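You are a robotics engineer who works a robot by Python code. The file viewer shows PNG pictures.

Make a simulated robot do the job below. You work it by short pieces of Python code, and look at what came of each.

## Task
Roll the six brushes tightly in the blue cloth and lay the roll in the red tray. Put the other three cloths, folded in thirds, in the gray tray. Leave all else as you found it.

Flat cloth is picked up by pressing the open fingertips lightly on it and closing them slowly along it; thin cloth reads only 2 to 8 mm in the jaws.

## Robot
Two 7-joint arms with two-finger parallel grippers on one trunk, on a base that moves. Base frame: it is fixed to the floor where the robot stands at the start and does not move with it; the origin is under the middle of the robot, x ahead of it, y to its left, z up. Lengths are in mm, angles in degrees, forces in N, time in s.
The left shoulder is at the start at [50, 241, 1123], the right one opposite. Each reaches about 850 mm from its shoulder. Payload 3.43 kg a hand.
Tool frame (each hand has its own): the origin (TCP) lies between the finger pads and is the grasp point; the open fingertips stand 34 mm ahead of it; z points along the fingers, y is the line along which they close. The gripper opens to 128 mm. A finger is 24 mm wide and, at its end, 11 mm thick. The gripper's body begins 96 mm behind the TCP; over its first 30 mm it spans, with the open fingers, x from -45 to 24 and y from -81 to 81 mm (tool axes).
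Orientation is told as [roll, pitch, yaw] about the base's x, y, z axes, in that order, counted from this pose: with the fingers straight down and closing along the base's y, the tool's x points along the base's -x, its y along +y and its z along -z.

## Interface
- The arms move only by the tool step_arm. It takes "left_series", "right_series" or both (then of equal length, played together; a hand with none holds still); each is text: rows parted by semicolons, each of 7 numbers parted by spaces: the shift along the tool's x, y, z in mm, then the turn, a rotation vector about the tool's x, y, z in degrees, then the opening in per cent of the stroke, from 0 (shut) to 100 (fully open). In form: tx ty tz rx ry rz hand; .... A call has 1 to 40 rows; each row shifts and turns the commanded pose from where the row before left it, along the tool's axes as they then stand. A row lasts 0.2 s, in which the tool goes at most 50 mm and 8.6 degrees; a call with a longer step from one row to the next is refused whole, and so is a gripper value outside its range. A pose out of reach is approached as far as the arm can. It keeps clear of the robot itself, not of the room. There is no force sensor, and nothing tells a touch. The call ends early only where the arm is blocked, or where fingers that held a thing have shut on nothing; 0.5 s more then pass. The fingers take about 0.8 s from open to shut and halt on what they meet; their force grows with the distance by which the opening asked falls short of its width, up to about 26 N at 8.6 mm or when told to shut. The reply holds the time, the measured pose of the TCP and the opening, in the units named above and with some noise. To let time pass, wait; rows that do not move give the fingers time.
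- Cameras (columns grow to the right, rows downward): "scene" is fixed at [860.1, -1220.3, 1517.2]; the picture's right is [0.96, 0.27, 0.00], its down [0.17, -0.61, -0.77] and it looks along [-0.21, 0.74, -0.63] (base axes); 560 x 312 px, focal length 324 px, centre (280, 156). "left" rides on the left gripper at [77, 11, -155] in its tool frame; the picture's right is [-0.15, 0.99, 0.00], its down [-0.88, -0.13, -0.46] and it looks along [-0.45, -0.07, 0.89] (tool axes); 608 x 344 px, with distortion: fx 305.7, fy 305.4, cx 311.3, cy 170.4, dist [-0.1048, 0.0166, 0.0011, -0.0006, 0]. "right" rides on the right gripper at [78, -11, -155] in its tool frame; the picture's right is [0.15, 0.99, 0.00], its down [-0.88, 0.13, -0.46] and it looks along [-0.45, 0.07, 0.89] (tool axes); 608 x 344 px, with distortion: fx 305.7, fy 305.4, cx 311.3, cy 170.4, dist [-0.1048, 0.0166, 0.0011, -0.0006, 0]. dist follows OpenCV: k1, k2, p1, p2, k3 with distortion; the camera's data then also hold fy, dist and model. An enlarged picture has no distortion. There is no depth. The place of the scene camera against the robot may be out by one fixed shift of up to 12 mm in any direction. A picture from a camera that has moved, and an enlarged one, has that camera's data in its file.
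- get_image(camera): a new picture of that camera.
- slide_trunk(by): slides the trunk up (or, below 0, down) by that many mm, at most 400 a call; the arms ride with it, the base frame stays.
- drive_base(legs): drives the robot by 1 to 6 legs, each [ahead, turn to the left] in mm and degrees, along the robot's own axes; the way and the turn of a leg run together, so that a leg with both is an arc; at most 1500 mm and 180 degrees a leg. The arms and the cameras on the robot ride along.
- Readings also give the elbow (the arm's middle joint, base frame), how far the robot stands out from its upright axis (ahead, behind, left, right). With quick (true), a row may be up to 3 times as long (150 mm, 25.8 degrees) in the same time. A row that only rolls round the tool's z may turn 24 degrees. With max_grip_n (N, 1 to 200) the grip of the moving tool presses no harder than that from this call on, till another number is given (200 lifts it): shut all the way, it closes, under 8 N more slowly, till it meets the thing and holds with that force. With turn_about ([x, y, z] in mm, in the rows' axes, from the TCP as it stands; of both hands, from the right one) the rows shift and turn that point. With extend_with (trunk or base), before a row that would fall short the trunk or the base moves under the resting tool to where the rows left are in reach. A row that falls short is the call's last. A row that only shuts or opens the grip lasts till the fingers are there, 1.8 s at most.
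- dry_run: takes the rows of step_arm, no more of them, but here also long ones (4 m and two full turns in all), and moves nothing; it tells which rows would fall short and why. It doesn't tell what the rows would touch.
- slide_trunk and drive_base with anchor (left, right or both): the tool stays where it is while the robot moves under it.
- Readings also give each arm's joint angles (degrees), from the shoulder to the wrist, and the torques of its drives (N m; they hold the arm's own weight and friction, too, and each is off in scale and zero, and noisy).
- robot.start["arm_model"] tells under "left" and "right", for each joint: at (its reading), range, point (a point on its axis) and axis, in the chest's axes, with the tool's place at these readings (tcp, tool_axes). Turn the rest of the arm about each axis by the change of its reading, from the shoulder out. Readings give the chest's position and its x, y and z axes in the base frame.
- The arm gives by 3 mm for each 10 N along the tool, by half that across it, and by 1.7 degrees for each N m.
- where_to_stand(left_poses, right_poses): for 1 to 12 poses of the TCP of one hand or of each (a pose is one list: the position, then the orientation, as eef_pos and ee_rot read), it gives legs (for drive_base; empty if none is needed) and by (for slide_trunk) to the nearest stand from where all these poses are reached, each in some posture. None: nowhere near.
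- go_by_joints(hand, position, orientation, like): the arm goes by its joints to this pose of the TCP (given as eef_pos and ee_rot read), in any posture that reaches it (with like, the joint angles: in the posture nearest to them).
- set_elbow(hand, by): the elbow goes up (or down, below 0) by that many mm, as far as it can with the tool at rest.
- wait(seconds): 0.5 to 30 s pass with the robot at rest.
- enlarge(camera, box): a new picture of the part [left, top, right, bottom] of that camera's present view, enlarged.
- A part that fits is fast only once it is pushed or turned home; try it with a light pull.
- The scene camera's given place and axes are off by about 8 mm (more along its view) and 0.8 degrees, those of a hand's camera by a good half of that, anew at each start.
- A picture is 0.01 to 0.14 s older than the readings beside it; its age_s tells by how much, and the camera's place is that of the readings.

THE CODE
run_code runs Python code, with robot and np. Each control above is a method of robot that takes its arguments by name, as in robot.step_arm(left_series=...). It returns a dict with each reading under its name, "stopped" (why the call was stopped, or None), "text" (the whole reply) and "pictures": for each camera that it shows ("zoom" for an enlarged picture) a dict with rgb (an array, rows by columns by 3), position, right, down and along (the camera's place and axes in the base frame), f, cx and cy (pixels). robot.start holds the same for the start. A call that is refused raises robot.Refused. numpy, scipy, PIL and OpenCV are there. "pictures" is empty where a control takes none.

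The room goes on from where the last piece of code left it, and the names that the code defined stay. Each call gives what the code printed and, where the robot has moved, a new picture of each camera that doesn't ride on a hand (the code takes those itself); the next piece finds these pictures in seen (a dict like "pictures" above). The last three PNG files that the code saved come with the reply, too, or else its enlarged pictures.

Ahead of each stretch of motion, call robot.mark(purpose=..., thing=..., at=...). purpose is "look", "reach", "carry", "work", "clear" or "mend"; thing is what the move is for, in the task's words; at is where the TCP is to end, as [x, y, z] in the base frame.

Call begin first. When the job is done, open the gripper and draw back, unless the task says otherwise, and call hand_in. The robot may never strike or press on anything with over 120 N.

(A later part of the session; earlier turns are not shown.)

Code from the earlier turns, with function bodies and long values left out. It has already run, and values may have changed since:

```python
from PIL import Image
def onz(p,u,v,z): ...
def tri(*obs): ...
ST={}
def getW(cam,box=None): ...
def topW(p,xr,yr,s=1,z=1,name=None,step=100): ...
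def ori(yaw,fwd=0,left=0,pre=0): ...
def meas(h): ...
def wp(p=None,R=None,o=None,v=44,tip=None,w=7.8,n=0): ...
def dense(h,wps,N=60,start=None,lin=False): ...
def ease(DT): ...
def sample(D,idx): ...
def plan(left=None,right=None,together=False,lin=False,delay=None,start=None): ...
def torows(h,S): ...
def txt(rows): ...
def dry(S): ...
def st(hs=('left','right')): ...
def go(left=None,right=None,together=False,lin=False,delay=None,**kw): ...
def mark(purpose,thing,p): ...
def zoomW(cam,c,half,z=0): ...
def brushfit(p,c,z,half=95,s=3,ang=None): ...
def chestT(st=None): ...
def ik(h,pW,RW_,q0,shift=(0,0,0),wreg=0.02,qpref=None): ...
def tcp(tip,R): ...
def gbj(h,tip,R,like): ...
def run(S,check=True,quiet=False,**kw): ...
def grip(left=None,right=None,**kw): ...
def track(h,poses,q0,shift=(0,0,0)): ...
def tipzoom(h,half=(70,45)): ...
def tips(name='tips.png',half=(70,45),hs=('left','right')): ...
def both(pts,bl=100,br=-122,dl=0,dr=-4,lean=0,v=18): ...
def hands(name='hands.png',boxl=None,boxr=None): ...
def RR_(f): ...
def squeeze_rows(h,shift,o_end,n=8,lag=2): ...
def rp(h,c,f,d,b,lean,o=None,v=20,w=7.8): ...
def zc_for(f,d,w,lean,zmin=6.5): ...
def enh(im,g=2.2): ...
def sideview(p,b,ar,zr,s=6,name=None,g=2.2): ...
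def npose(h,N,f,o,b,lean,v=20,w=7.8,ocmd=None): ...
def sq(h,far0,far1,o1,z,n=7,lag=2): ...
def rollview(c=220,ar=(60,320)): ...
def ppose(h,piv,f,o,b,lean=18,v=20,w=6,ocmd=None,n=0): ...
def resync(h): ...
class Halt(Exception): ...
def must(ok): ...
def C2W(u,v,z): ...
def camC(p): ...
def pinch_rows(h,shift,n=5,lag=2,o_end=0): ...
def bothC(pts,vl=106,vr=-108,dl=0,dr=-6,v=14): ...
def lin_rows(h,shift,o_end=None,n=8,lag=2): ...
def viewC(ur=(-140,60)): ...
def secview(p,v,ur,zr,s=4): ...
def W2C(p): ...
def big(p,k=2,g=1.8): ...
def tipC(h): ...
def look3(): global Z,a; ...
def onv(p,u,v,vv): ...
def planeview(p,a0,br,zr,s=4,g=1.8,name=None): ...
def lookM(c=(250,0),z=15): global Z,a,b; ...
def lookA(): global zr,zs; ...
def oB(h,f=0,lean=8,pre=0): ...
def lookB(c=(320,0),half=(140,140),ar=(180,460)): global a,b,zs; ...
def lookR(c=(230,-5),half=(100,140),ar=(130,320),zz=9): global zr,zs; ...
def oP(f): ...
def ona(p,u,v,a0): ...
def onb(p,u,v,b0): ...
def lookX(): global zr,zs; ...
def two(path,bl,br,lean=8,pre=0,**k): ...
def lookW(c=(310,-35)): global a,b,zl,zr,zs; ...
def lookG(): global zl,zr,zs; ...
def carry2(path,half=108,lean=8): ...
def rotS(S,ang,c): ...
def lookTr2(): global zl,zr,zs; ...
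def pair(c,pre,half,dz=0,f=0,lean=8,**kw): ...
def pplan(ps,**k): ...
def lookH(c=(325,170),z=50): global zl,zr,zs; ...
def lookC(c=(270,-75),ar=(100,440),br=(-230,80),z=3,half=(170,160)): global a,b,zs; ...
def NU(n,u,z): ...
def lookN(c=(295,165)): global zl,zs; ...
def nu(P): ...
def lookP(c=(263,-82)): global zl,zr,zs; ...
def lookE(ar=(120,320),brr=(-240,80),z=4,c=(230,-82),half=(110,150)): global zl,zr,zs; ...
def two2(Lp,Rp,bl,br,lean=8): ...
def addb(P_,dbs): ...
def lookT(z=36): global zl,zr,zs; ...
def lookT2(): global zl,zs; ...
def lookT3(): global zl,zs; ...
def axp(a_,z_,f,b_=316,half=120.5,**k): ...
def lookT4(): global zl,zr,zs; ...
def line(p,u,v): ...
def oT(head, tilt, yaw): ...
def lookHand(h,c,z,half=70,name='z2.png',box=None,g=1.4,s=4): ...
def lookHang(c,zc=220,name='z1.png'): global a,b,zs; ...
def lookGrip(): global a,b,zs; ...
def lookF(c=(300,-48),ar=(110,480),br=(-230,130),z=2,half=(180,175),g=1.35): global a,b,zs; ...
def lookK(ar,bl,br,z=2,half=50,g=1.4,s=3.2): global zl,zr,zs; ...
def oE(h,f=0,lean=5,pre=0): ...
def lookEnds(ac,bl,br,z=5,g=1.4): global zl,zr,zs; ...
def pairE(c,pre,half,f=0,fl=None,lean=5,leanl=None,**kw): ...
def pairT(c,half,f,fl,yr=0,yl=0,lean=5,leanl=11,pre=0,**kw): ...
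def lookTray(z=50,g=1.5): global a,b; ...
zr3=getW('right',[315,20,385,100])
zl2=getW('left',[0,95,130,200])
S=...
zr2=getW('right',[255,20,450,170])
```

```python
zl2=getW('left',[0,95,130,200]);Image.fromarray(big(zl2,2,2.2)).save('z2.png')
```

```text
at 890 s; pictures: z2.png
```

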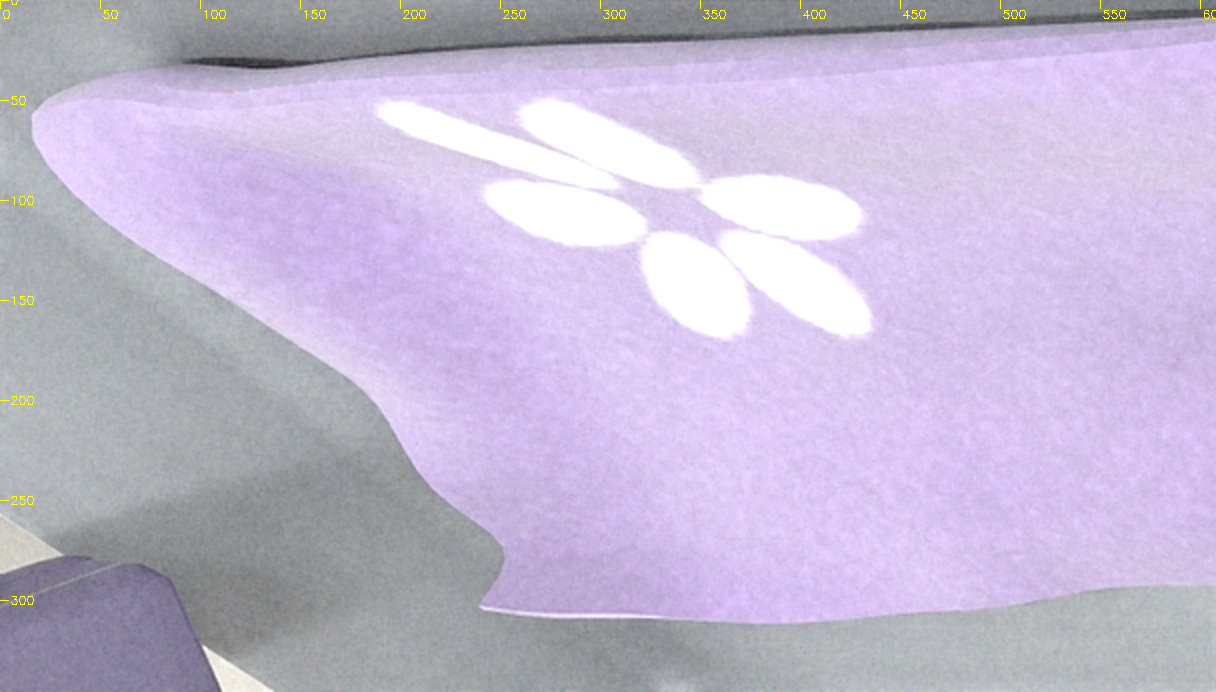

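```python
print(tri((zl2,241,304),(zr2,270,293)))
print(tri((zl2,16,60),(zr2,292,30)))
# hem profile: intersect right-camera edge rays with left-camera edge
import numpy as np
edgeR=[(292,30),(301,90),(296,120),(283,160),(271,195),(267,240),(267,270),(270,293)]
edgeL=np.array([(16,60),(25,85),(50,110),(90,135),(130,160),(170,185),(190,202),(205,228),(225,250),(245,265),(252,280),(248,293),(241,304)],float)
EL=np.vstack([np.linspace(edgeL[i],edgeL[i+1],10) for i in range(len(edgeL)-1)])
for e in edgeR:
    best=min([tri((zl2,*q),(zr2,*e)) for q in EL],key=lambda r:r[1][0]);print(e,best)
for q in [(400,311),(500,304),(580,292)]: print(q,onz(zl2,*q,10))
```

```text
(array([ 528.9, -567.4,   33.9]), [1.0, 1.0])
(array([ 442.4, -562.8,   19.3]), [0.7, 0.7])
(292, 30) (array([ 442.4, -562.8,   19.3]), [0.7, 0.7])
(301, 90) (array([ 455.5, -559.8,   25.6]), [0.2, 0.2])
(296, 120) (array([ 466.6, -560.7,   23.7]), [0.0, 0.0])
(283, 160) (array([ 483.2, -564. ,   20.2]), [0.1, 0.1])
(271, 195) (array([ 497.7, -567.5,   18.8]), [0.2, 0.2])
(267, 240) (array([ 514.7, -568.7,   22.7]), [0.1, 0.1])
(267, 270) (array([ 526.4, -568.5,   25.9]), [0.1, 0.1])
(270, 293) (array([ 528.9, -567.4,   33.9]), [1.0, 1.0])
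(400, 311) [ 560.73511182 -551.02927017   10.        ]
(500, 304) [ 556.880049   -501.77488861   10.        ]
(580, 292) [ 550.8242268  -463.51800551   10.        ]
at 890 s; pictures: none, as the robot has not moved
```

```python
def hemP(a_,z,f,bl=-266,br=-498,lean=2,**kw):
    return wp(tip=[a_,bl,z],R=oB('left',f=f,lean=lean),**kw),wp(tip=[a_,br,z],R=oB('right',f=f,lean=lean),**kw)
up=(wp(tip=[480,-285,90],o=30),wp(tip=[480,-570,90],o=30))
seq=[up,hemP(345,70,-2),hemP(335,3,-2)]
print(dry(pplan(seq)))
seq+=[hemP(290,45,8),hemP(240,70,12),hemP(190,55,20),hemP(150,14,25)]
print(dry(pplan(seq)))
seq+=[hemP(130,60,10),hemP(55,40,2),hemP(55,3,2)]
print(dry(pplan(seq)))
print({k:v for k,v in ST.items() if 'base' in k or 'chest' in k or 'trunk' in k or 'stands' in k})
```

```text
every row is in reach
every row is in reach
every row is in reach
{'trunk travel left (down, up)': [-295.0, 107.0], 'stands out': [760.0, 280.0, 320.0, 400.0], 'chest position': [228.8, -792.0, 1124.4], 'chest axes': [[0.944, -0.3301, 0.0004], [0.3301, 0.944, 0.0], [-0.0004, 0.0001, 1.0]]}
at 890 s; pictures: scene
```

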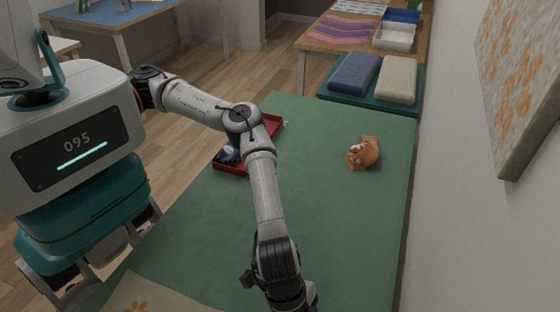

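```python
mark('reach','beige cloth, far hem',[331,-382,75])
up=(wp(tip=[498,-288,66],v=30),wp(tip=[490,-572,85],v=30))
mid=(wp(tip=[420,-276,88],R=ori(45,fwd=8,left=-7),o=20),wp(tip=[420,-535,90],R=ori(-48,fwd=10,left=0),o=20))
S=pplan([up,mid,hemP(331,40,-2,o=30)])
must(run(S))
lookK((280,400),-266,-498,z=2,half=60)
```

```text
left tip [ 331.4 -265.8   40.5] err [0.4 0.3 0.5] rerr 0.1 open 30.1 q [102, 6, -112, 71, -69, 74, -17] t 893.9
right tip [ 330.6 -498.    38.5] err [-0.5 -0.1 -1.5] rerr 0.2 open 30.1 q [97, 34, -106, 71, -78, 82, -67] t 893.9
at 894 s; pictures: scene, hands.png, top.png
```

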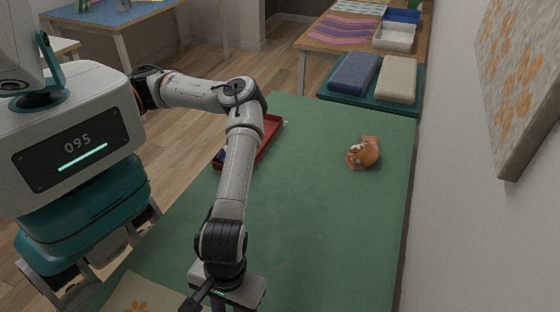

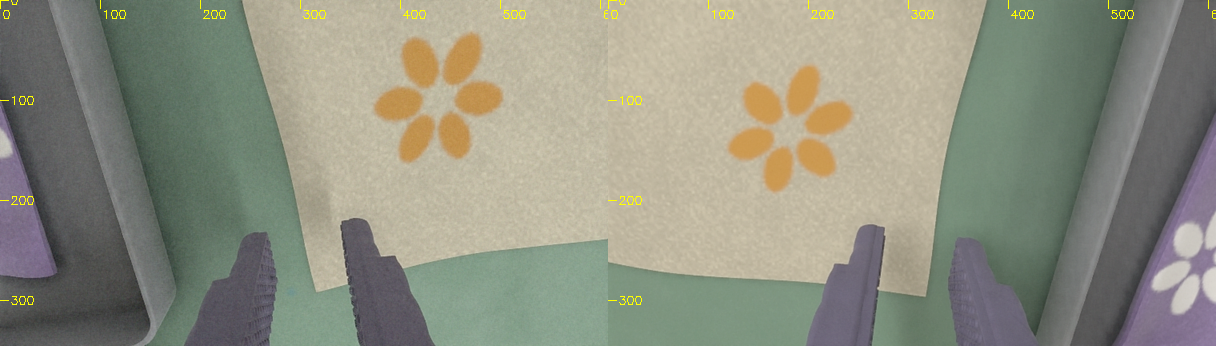

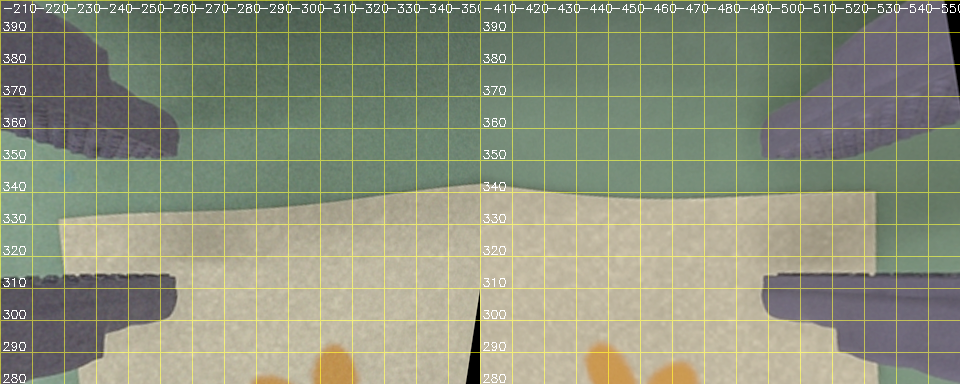

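```python
mark('reach','beige cloth, far hem',[324,-371,37])
S=plan(left=[wp(tip=[321.5,-255,14],v=20),wp(tip=[321.5,-255,2.5],v=8)],right=[wp(tip=[327,-488,14],v=20),wp(tip=[327,-488,2.8],v=8)],together=True)
must(run(S))
lookK((280,380),-255,-488,z=2,half=60)
```

```text
left tip [ 321.2 -254.6    3.7] err [-0.3  0.5  1.2] rerr 0.3 open 30.1 q [100, 7, -115, 75, -71, 68, -15] t 895.0
right tip [ 327.  -488.3    4.3] err [-0.1 -0.4  1.5] rerr 0.2 open 30.1 q [94, 33, -107, 72, -79, 78, -66] t 895.0
at 895 s; pictures: scene, hands.png, top.png
```

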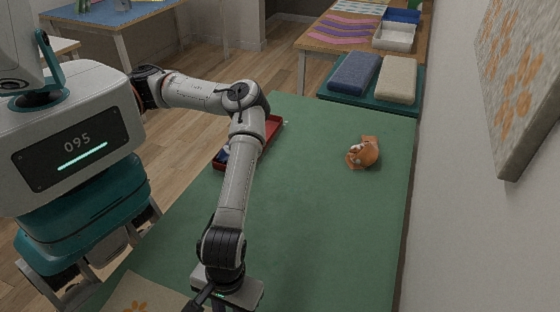

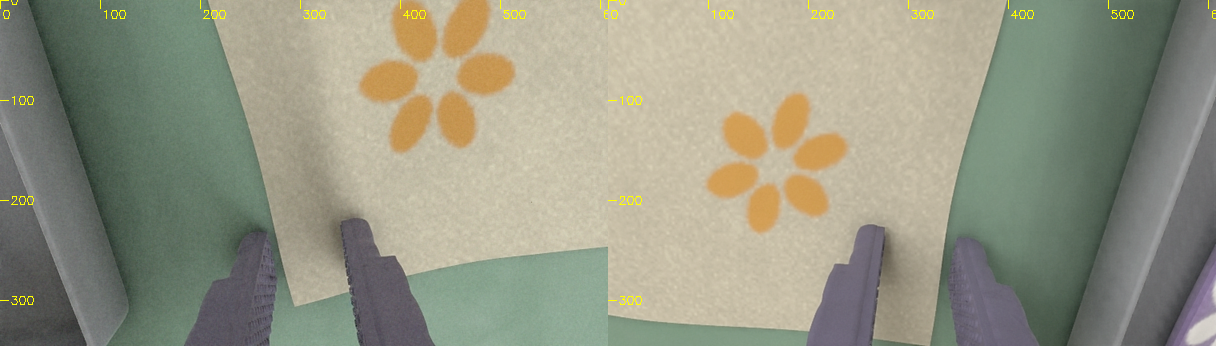

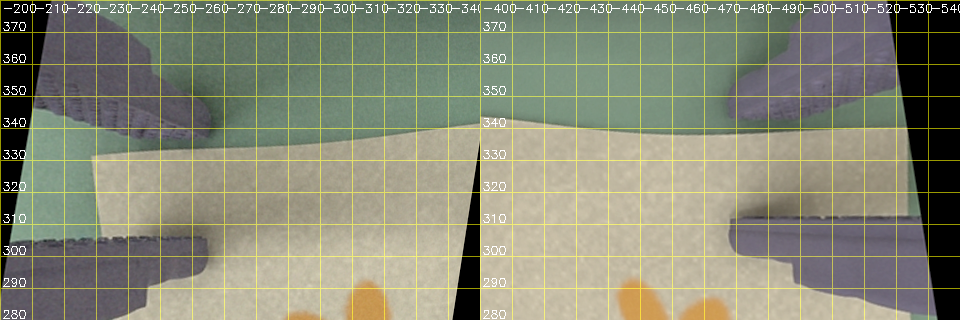

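```python
mark('work','beige cloth, pinch its far hem',[313,-371,37])
S={'left':pinch_rows('left',[-11,0,0],n=6),'right':pinch_rows('right',[-11,0,0],n=6)}
must(run(S,check=False))
lookK((270,370),-255,-488,z=2,half=60)
```

```text
left tip [ 311.8 -255.2    5.2] err [ 1.3 -0.2  2.7] rerr 0.2 open 7.5 q [100, 7, -115, 77, -71, 68, -13] t 897.4
right tip [ 317.  -487.     5.3] err [0.9 0.9 2.5] rerr 0.3 open 7.0 q [94, 35, -107, 76, -80, 78, -64] t 897.4
at 897 s; pictures: scene, hands.png, top.png
```

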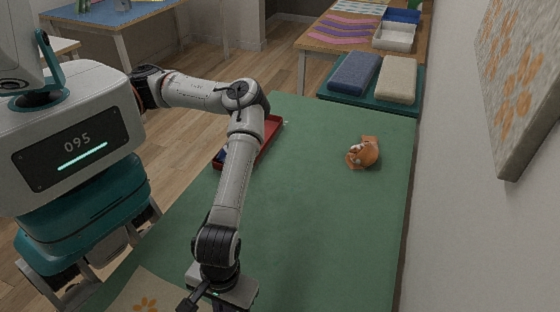

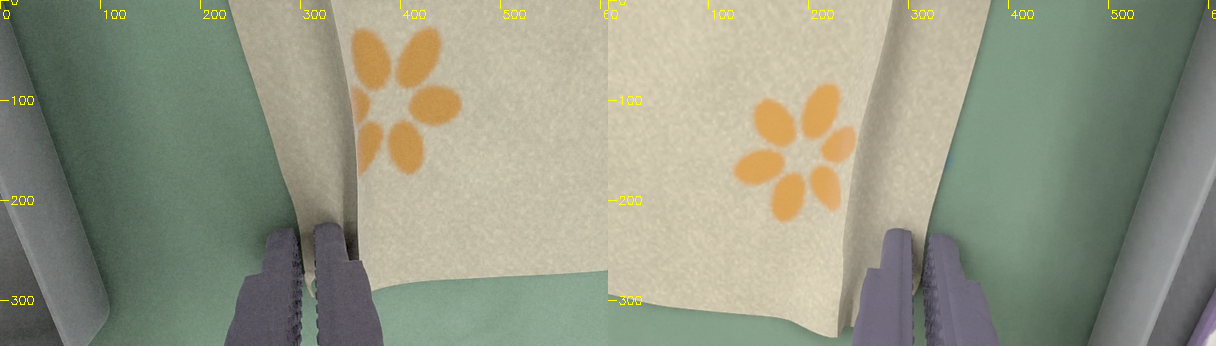

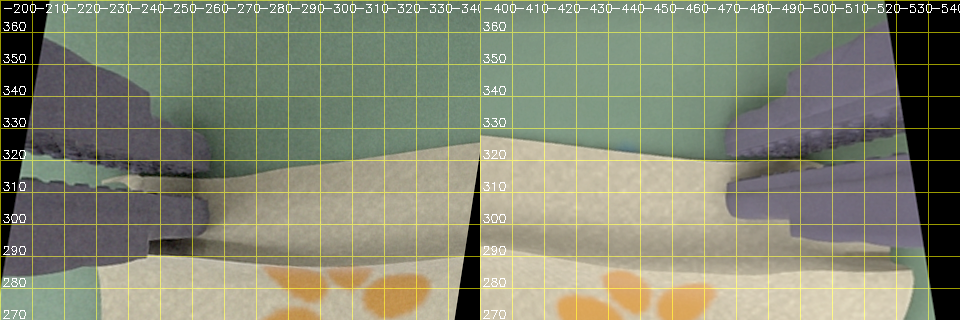

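```python
a_=getW('left',[275,110,350,190]);b_=getW('right',[270,110,350,200])
Image.fromarray(big(a_,2,1.7)).save('z1.png');Image.fromarray(big(b_,2,1.7)).save('z2.png')
zs=zoomW('scene',(300,-230),(70,50),10);Image.fromarray(big(zs,2,1.7)).save('z3.png')
```

```text
at 897 s; pictures: z1.png, z2.png, z3.png
```

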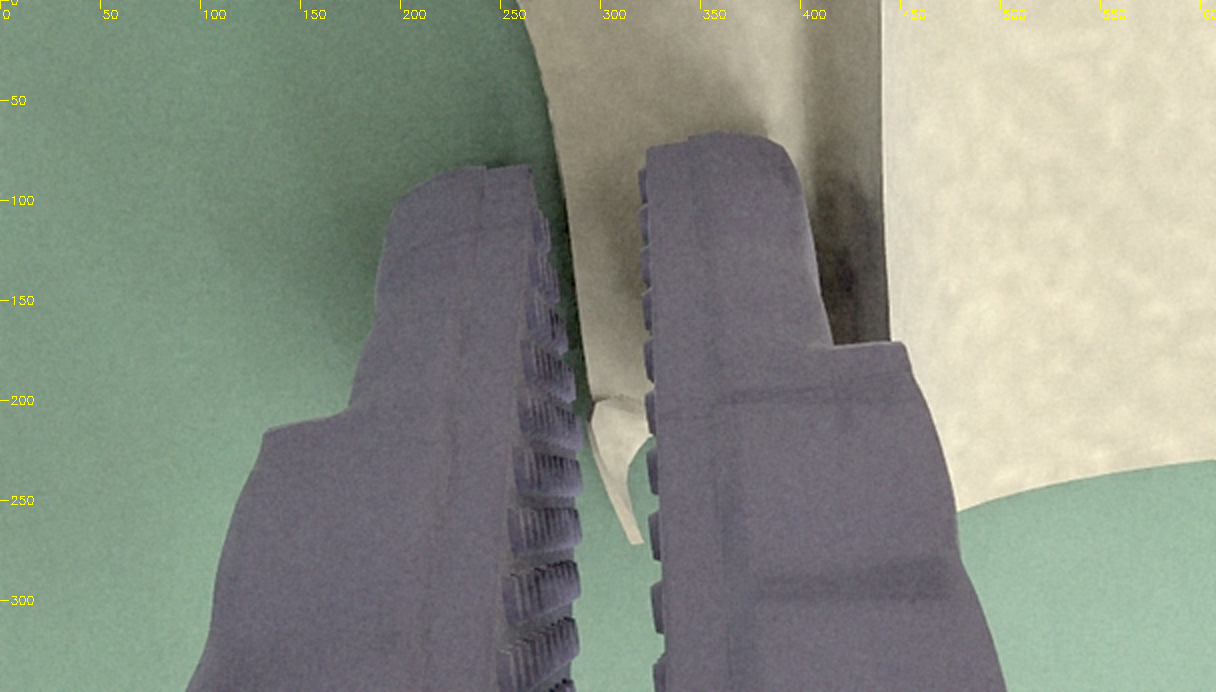

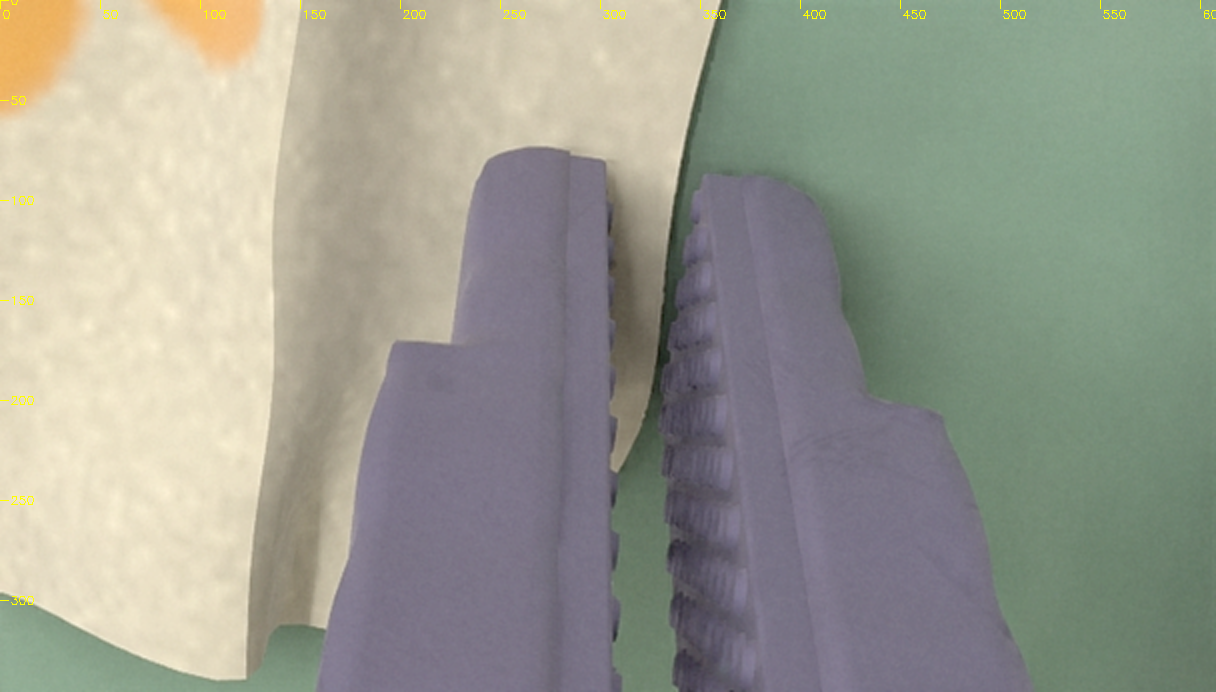

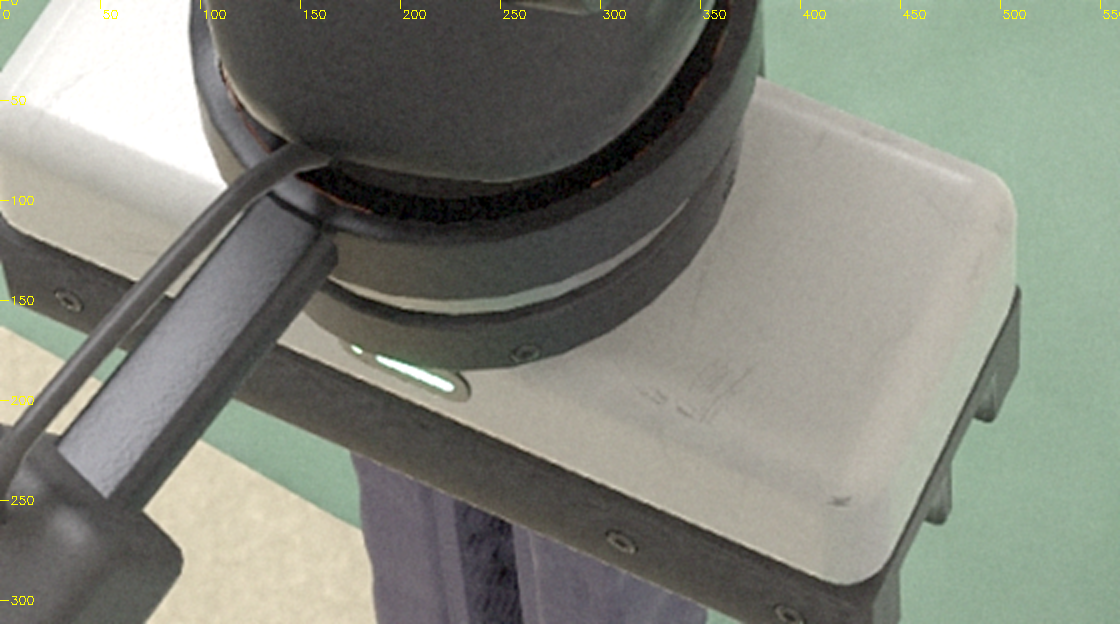

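```python
mark('work','beige cloth, fold the far third',[305,-371,52])
S=plan(left=[wp(tip=[306,-255,18],v=6)],right=[wp(tip=[311,-488,18],v=6)],together=True)
ok=run(S,check=False)
lookK((270,370),-255,-488,z=10,half=60)
```

```text
left tip [ 306.4 -254.5   18.7] err [0.5 0.5 0.7] rerr 0.2 open 1.1 q [102, 8, -114, 79, -71, 69, -12] t 898.8
right tip [ 311.1 -488.2   17.6] err [ 0.1 -0.3 -0.4] rerr 0.4 open 1.8 q [96, 36, -107, 78, -79, 79, -63] t 898.8
at 899 s; pictures: scene, hands.png, top.png
```

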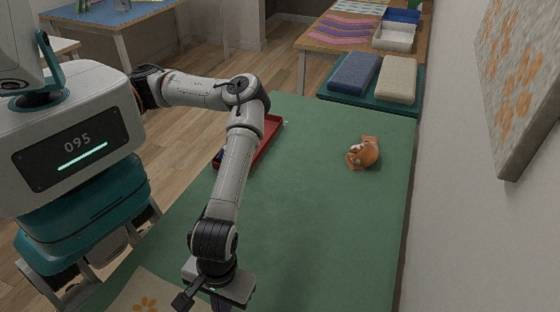

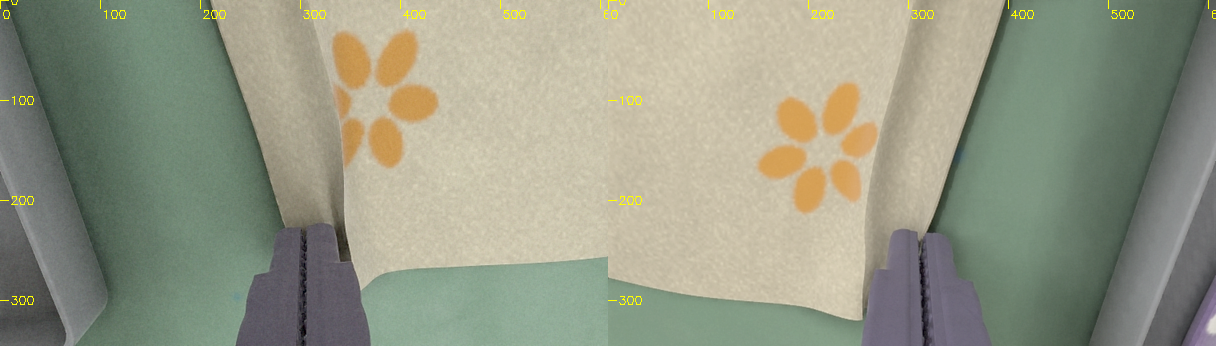

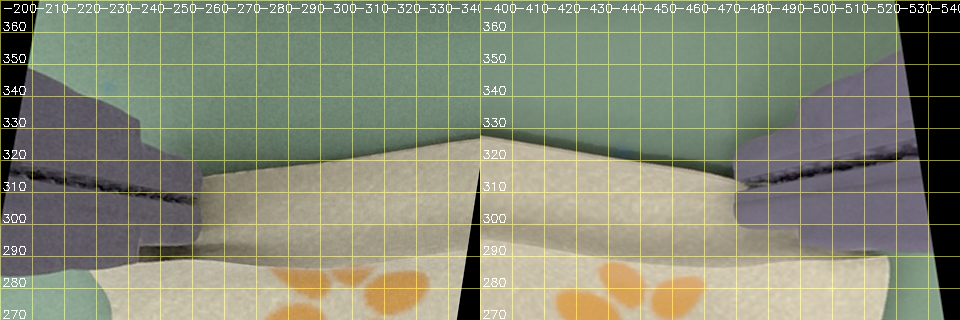

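```python
a_=getW('left',[265,90,365,190]);b_=getW('right',[260,90,360,200])
Image.fromarray(big(a_,2,1.7)).save('z1.png');Image.fromarray(big(b_,2,1.7)).save('z2.png')
st();zs=getW('scene',[150,270,270,312]);Image.fromarray(big(zs,2,1.7)).save('z3.png')
```

```text
left tip [ 306.4 -254.5   18.7] err [0.5 0.5 0.7] rerr 0.2 open 1.1 q [102, 8, -114, 79, -71, 69, -12] t 898.8
right tip [ 311.1 -488.2   17.6] err [ 0.1 -0.3 -0.4] rerr 0.4 open 1.8 q [96, 36, -107, 78, -79, 79, -63] t 898.8
at 899 s; pictures: z1.png, z2.png, z3.png
```

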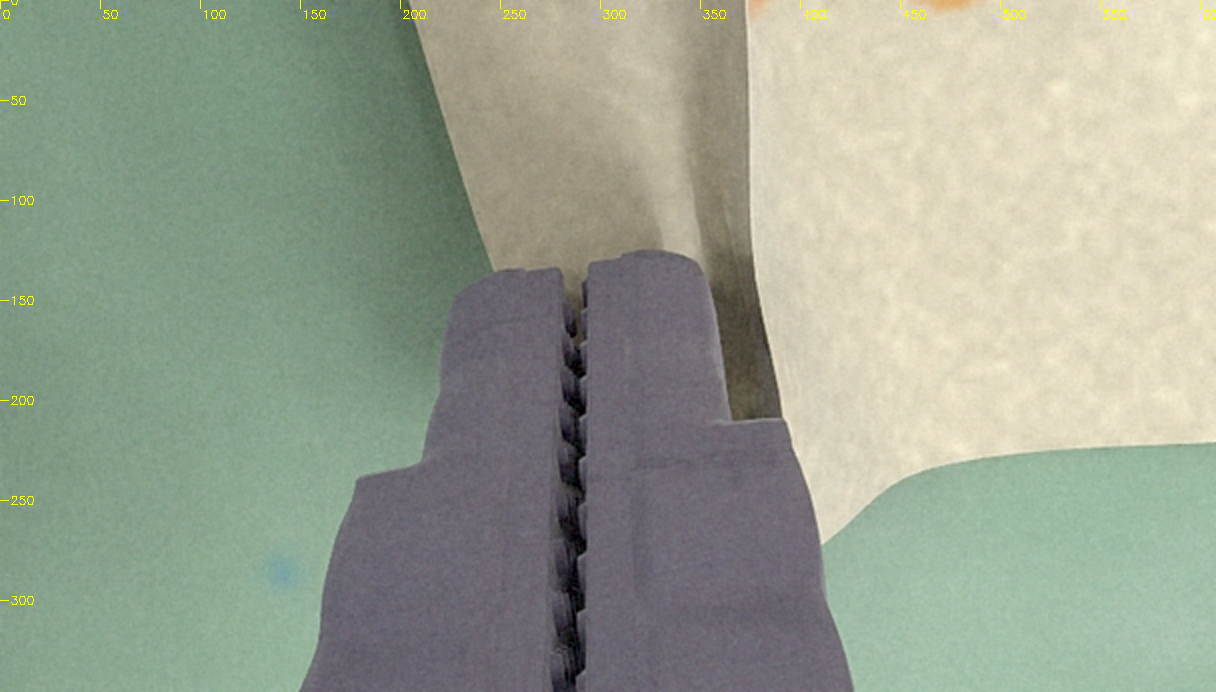

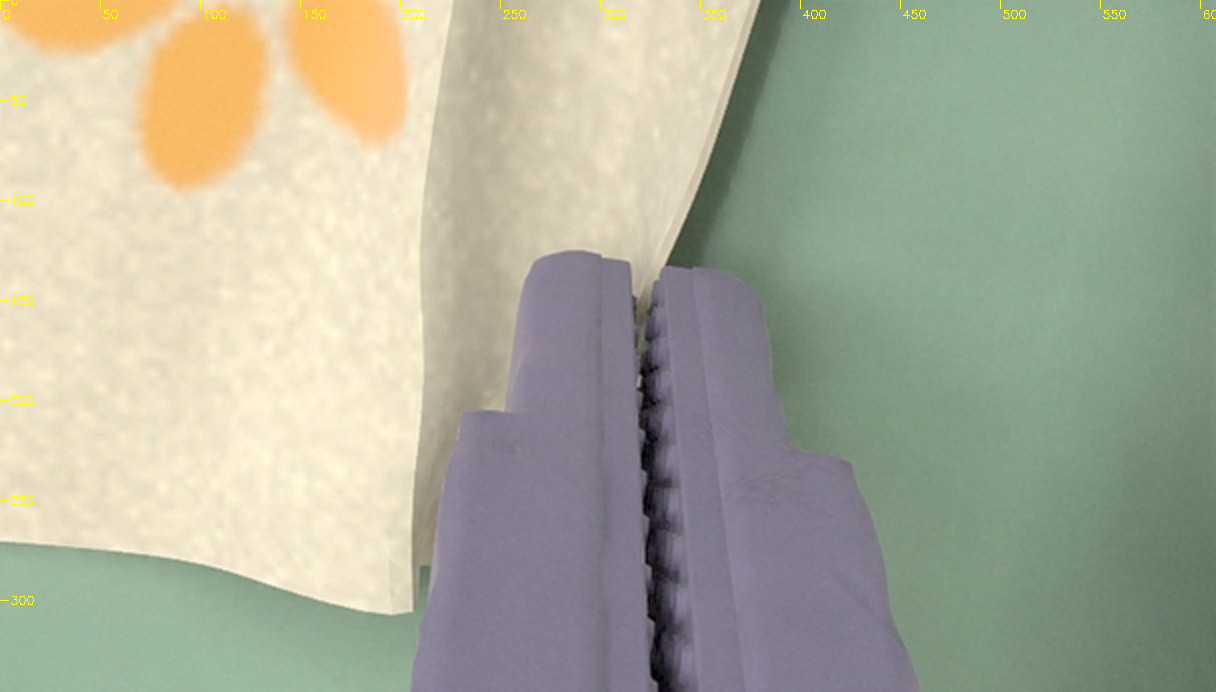

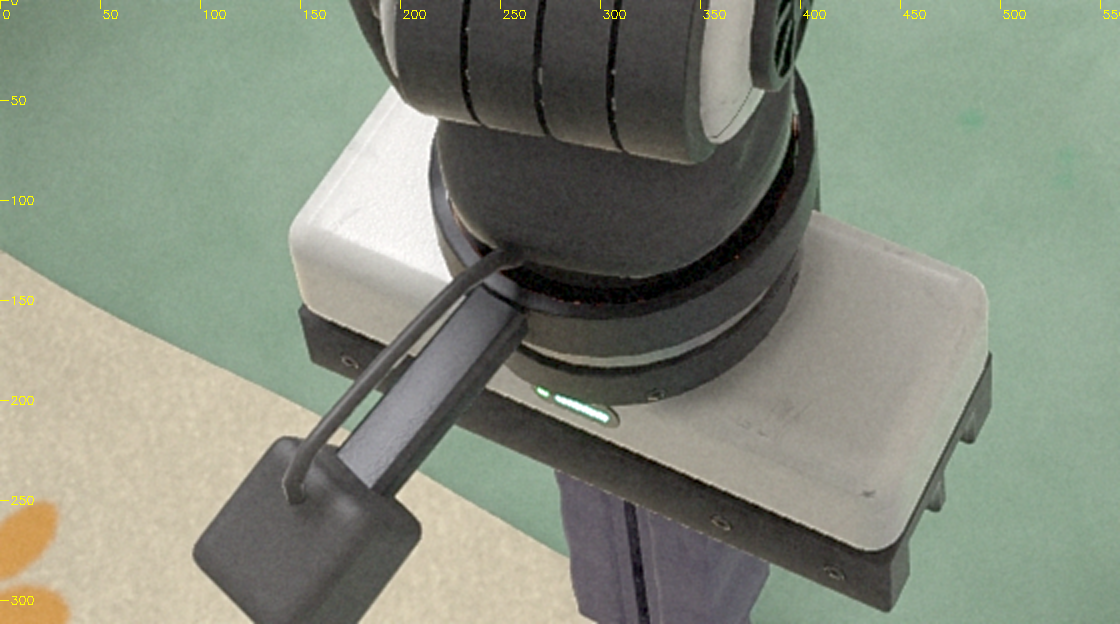

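```python
S=plan(left=[wp(tip=[306,-255,42],R=oB('left',f=3,lean=2),v=10)],right=[wp(tip=[311,-487,42],R=oB('right',f=3,lean=2),v=10)],together=True)
ok=run(S,check=False)
lookK((250,370),-255,-488,z=30,half=60)
a,b=hands('z1.png')
```

```text
left tip [ 307.1 -254.8   42.8] err [1.  0.1 0.8] rerr 0.3 open 1.1 q [106, 8, -114, 85, -74, 68, -6] t 900.0
right tip [ 310.9 -487.1   41.3] err [-0.1 -0.1 -0.7] rerr 0.2 open 1.8 q [100, 40, -108, 86, -81, 76, -59] t 900.0
at 900 s; pictures: scene, hands.png, top.png, z1.png
```

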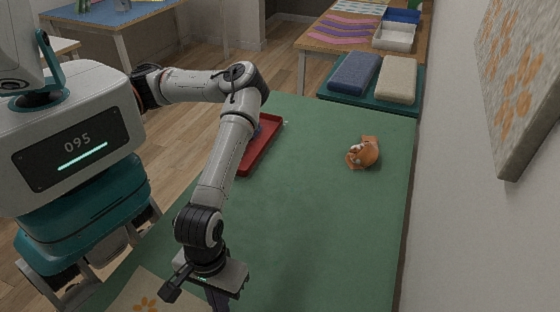

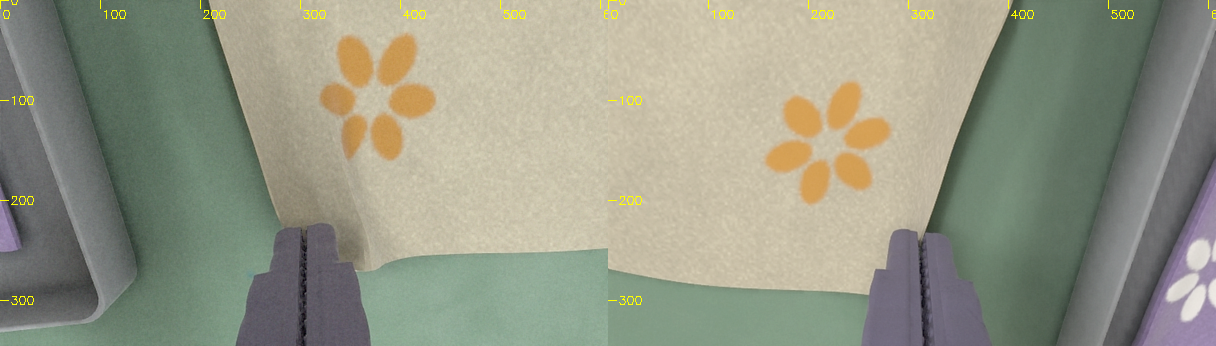

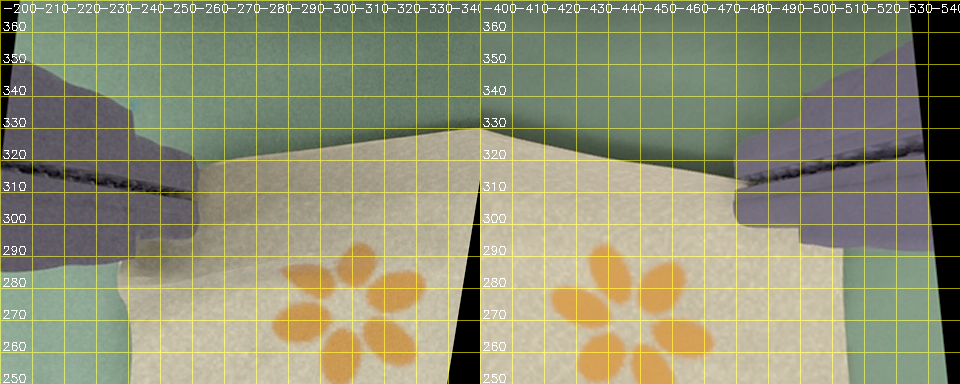

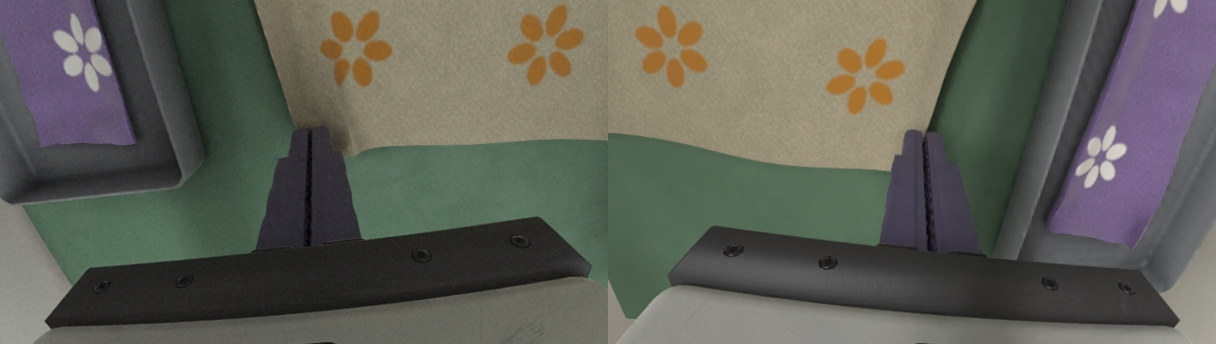

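```python
mark('work','beige cloth, fold the far third',[135,-371,45])
rel=[(228,68,12),(172,62,20),(136,35,25)]
Lp=[(29+a_,z,f,dict(v=24)) for a_,z,f in rel];Rp=[(37+a_,z,f,dict(v=24)) for a_,z,f in rel]
S=two2(Lp,Rp,-256,-487,lean=2)
must(run(S))
a,b=hands()
Image.fromarray(enh(np.hstack([topW(a,(0,300),(-400,-190),2.4,2,step=20),topW(b,(0,300),(-560,-350),2.4,2,step=20)]),1.4)).save('top.png')
zs=getW('scene',[80,260,230,312]);Image.fromarray(big(zs,2,1.6)).save('z1.png')
```

```text
left tip [ 165.7 -255.1   35.6] err [0.9 0.9 0.7] rerr 0.3 open 1.1 q [120, -10, -117, 119, -96, 66, 51] t 902.7
right tip [ 172.9 -486.8   34.2] err [ 0.   0.3 -0.7] rerr 0.4 open 1.8 q [100, 78, -112, 139, -117, 63, -35] t 902.7
at 903 s; pictures: scene, hands.png, top.png, z1.png
```

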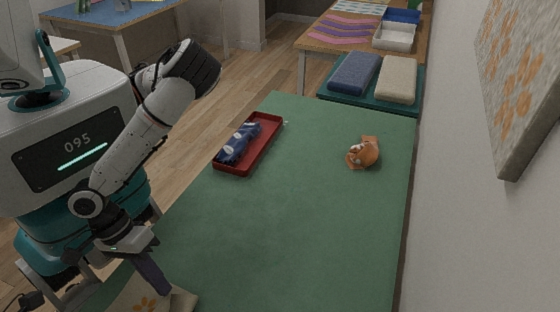

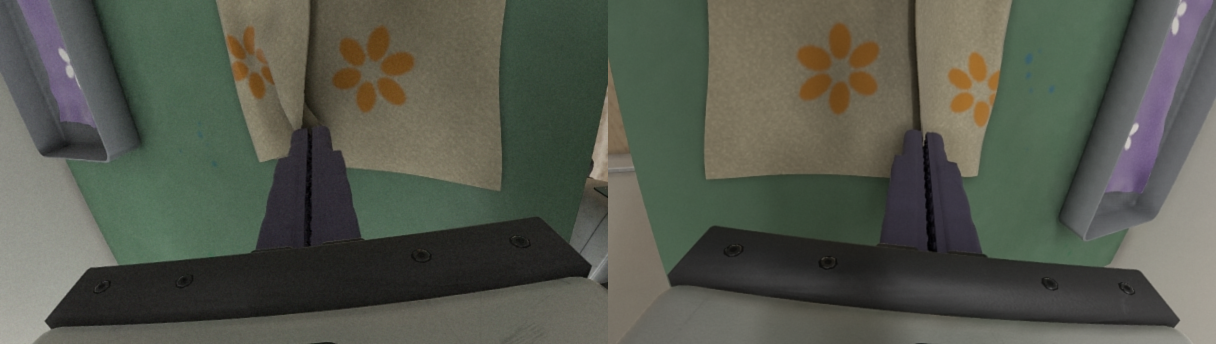

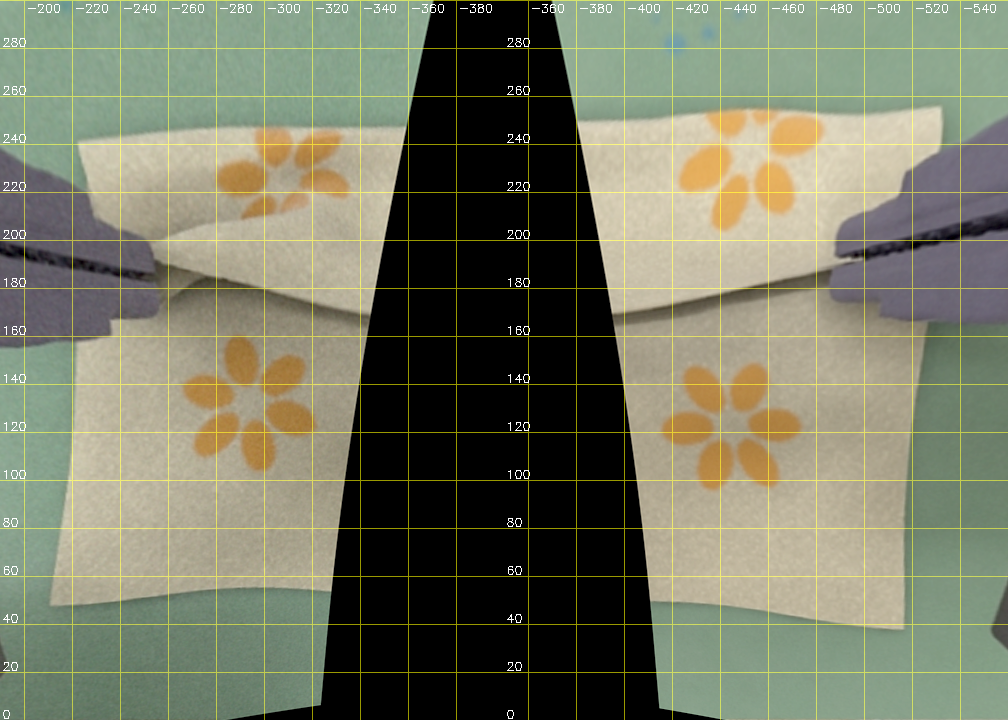

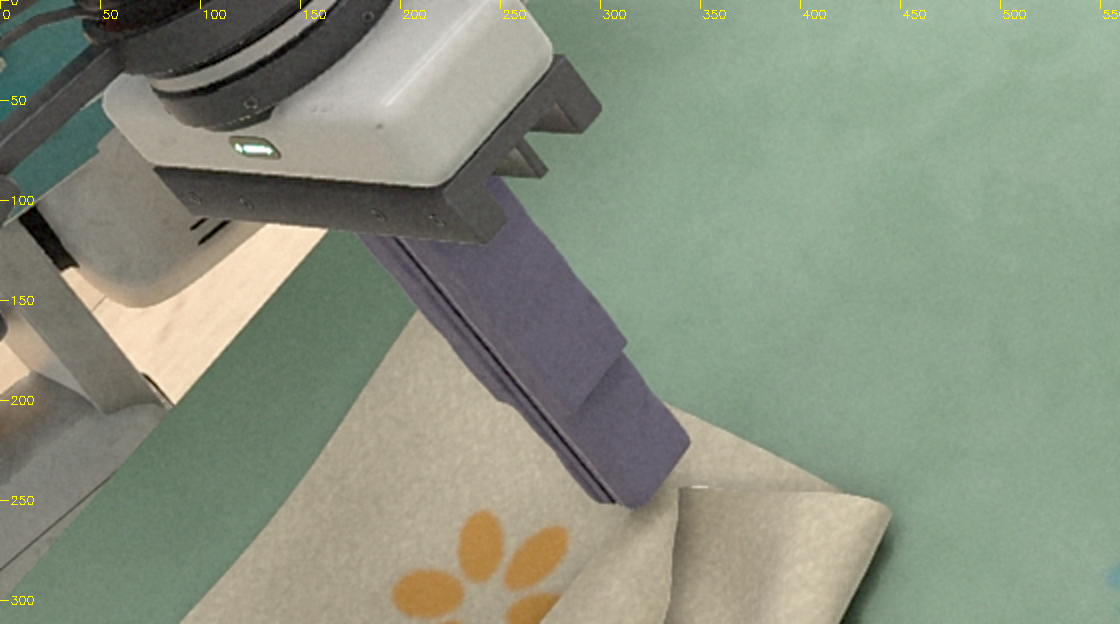

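```python
a_=getW('left',[215,20,395,190]);Image.fromarray(big(a_,2,1.8)).save('z2.png')
zs=getW('scene',[140,280,205,312]);Image.fromarray(big(zs,2,1.8)).save('z1.png')
b_=getW('right',[235,20,415,190]);Image.fromarray(big(b_,2,1.8)).save('z3.png')
```

```text
at 903 s; pictures: z2.png, z1.png, z3.png
```

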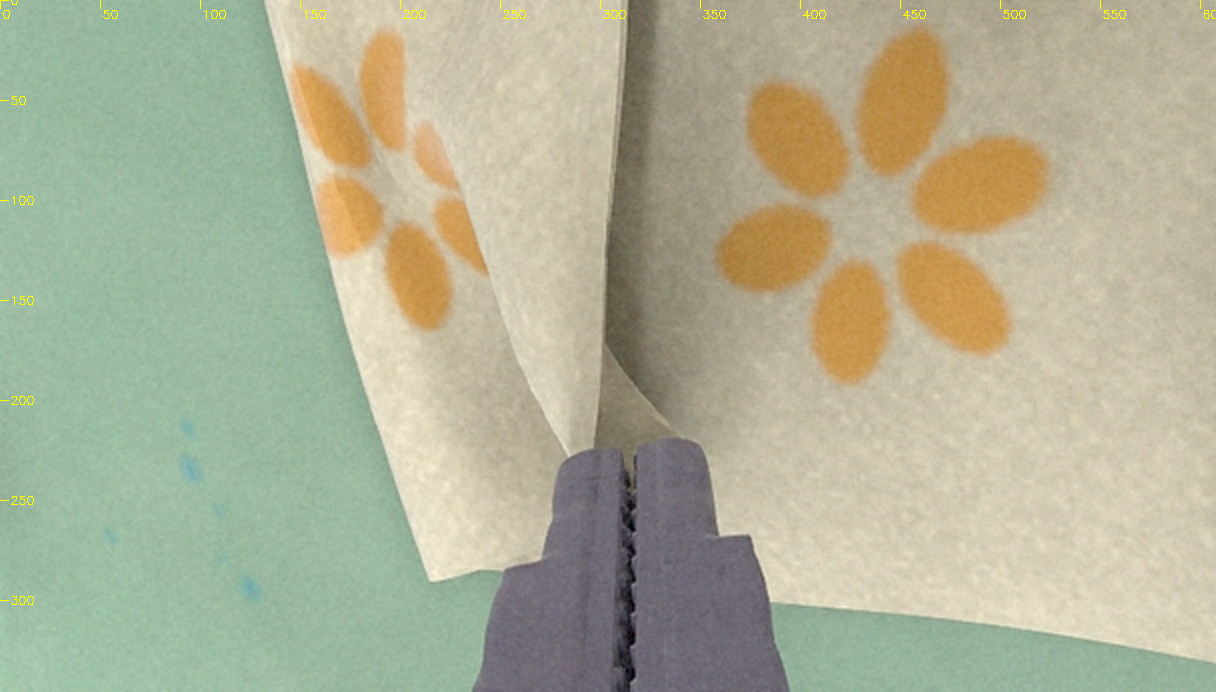

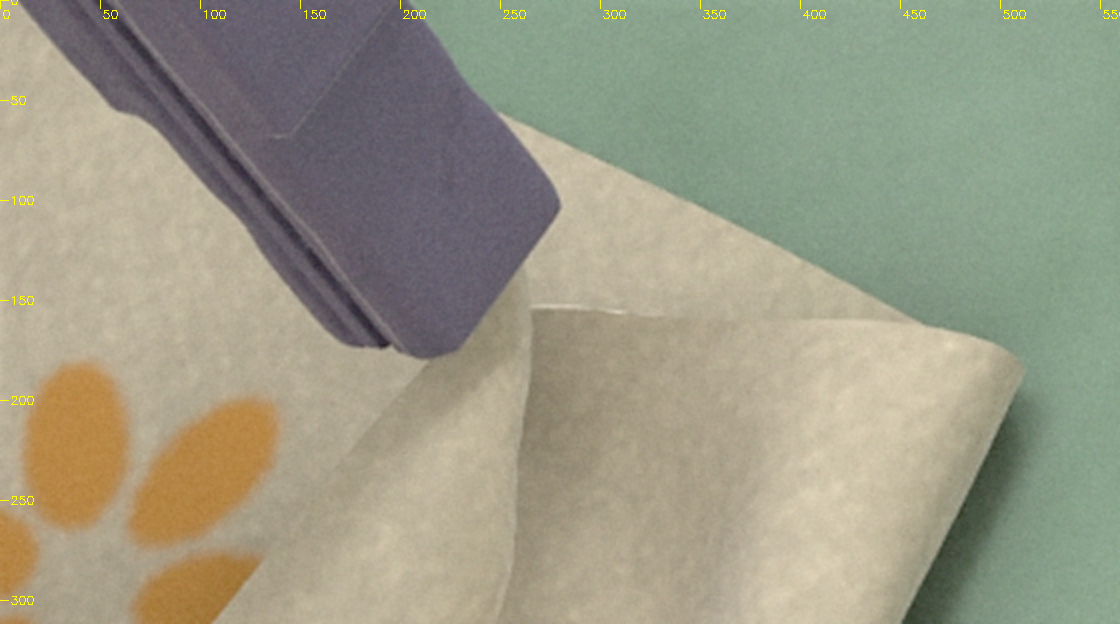

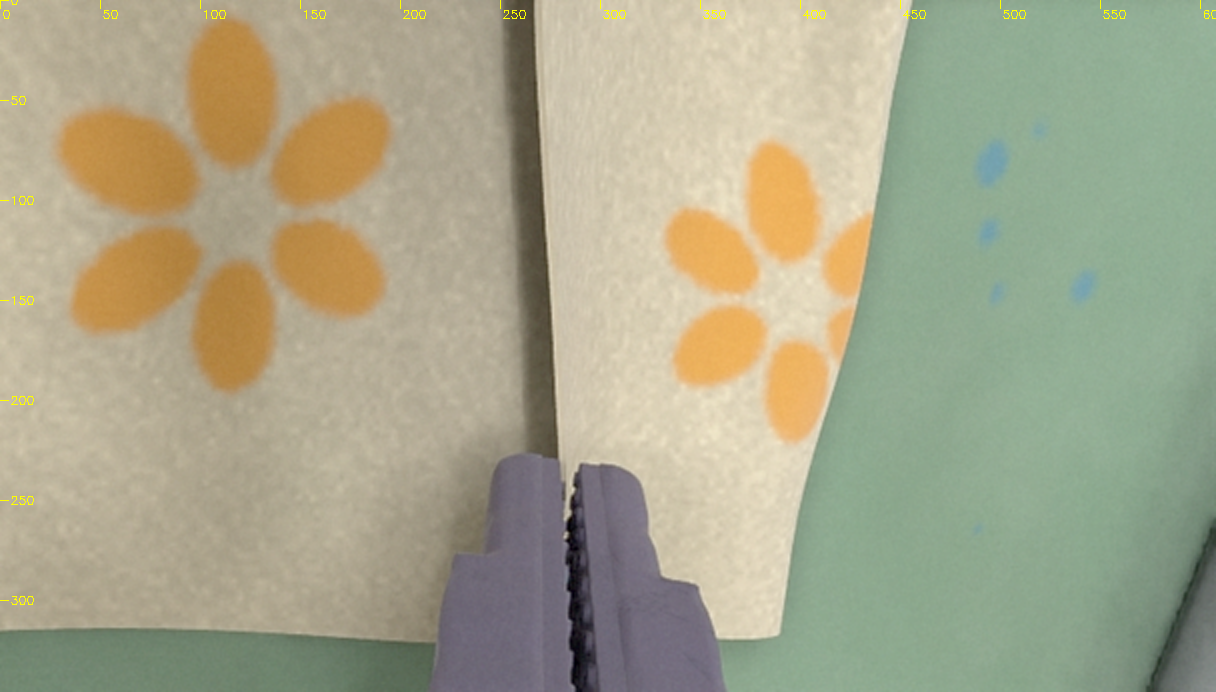

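```python
mark('work','beige cloth, fold the far third',[140,-365,45])
S=plan(left=[wp(tip=[154,-243,22],R=oB('left',f=25,lean=2),v=8),wp(tip=[153,-239,17],v=8)],right=[wp(tip=[157,-487,22],R=oB('right',f=25,lean=2),v=8),wp(tip=[150,-487,15],v=8)],together=True)
must(run(S))
a_=getW('left',[185,0,425,190]);Image.fromarray(big(a_,2,1.8)).save('z2.png')
zs=getW('scene',[130,275,205,312]);Image.fromarray(big(zs,2,1.8)).save('z1.png')
a=getW('left');b=getW('right')
Image.fromarray(enh(np.hstack([topW(a,(0,300),(-400,-190),2.4,2,step=20),topW(b,(0,300),(-560,-350),2.4,2,step=20)]),1.4)).save('top.png')
```

```text
left tip [ 153.4 -241.4   18.1] err [ 0.3 -2.2  1. ] rerr 0.4 open 1.1 q [119, -12, -119, 123, -101, 65, 57] t 904.1
right tip [ 148.9 -485.4   14.9] err [-1.1  1.4 -0.1] rerr 0.4 open 1.8 q [96, 82, -114, 142, -123, 61, -35] t 904.1
at 904 s; pictures: scene, z2.png, z1.png, top.png
```

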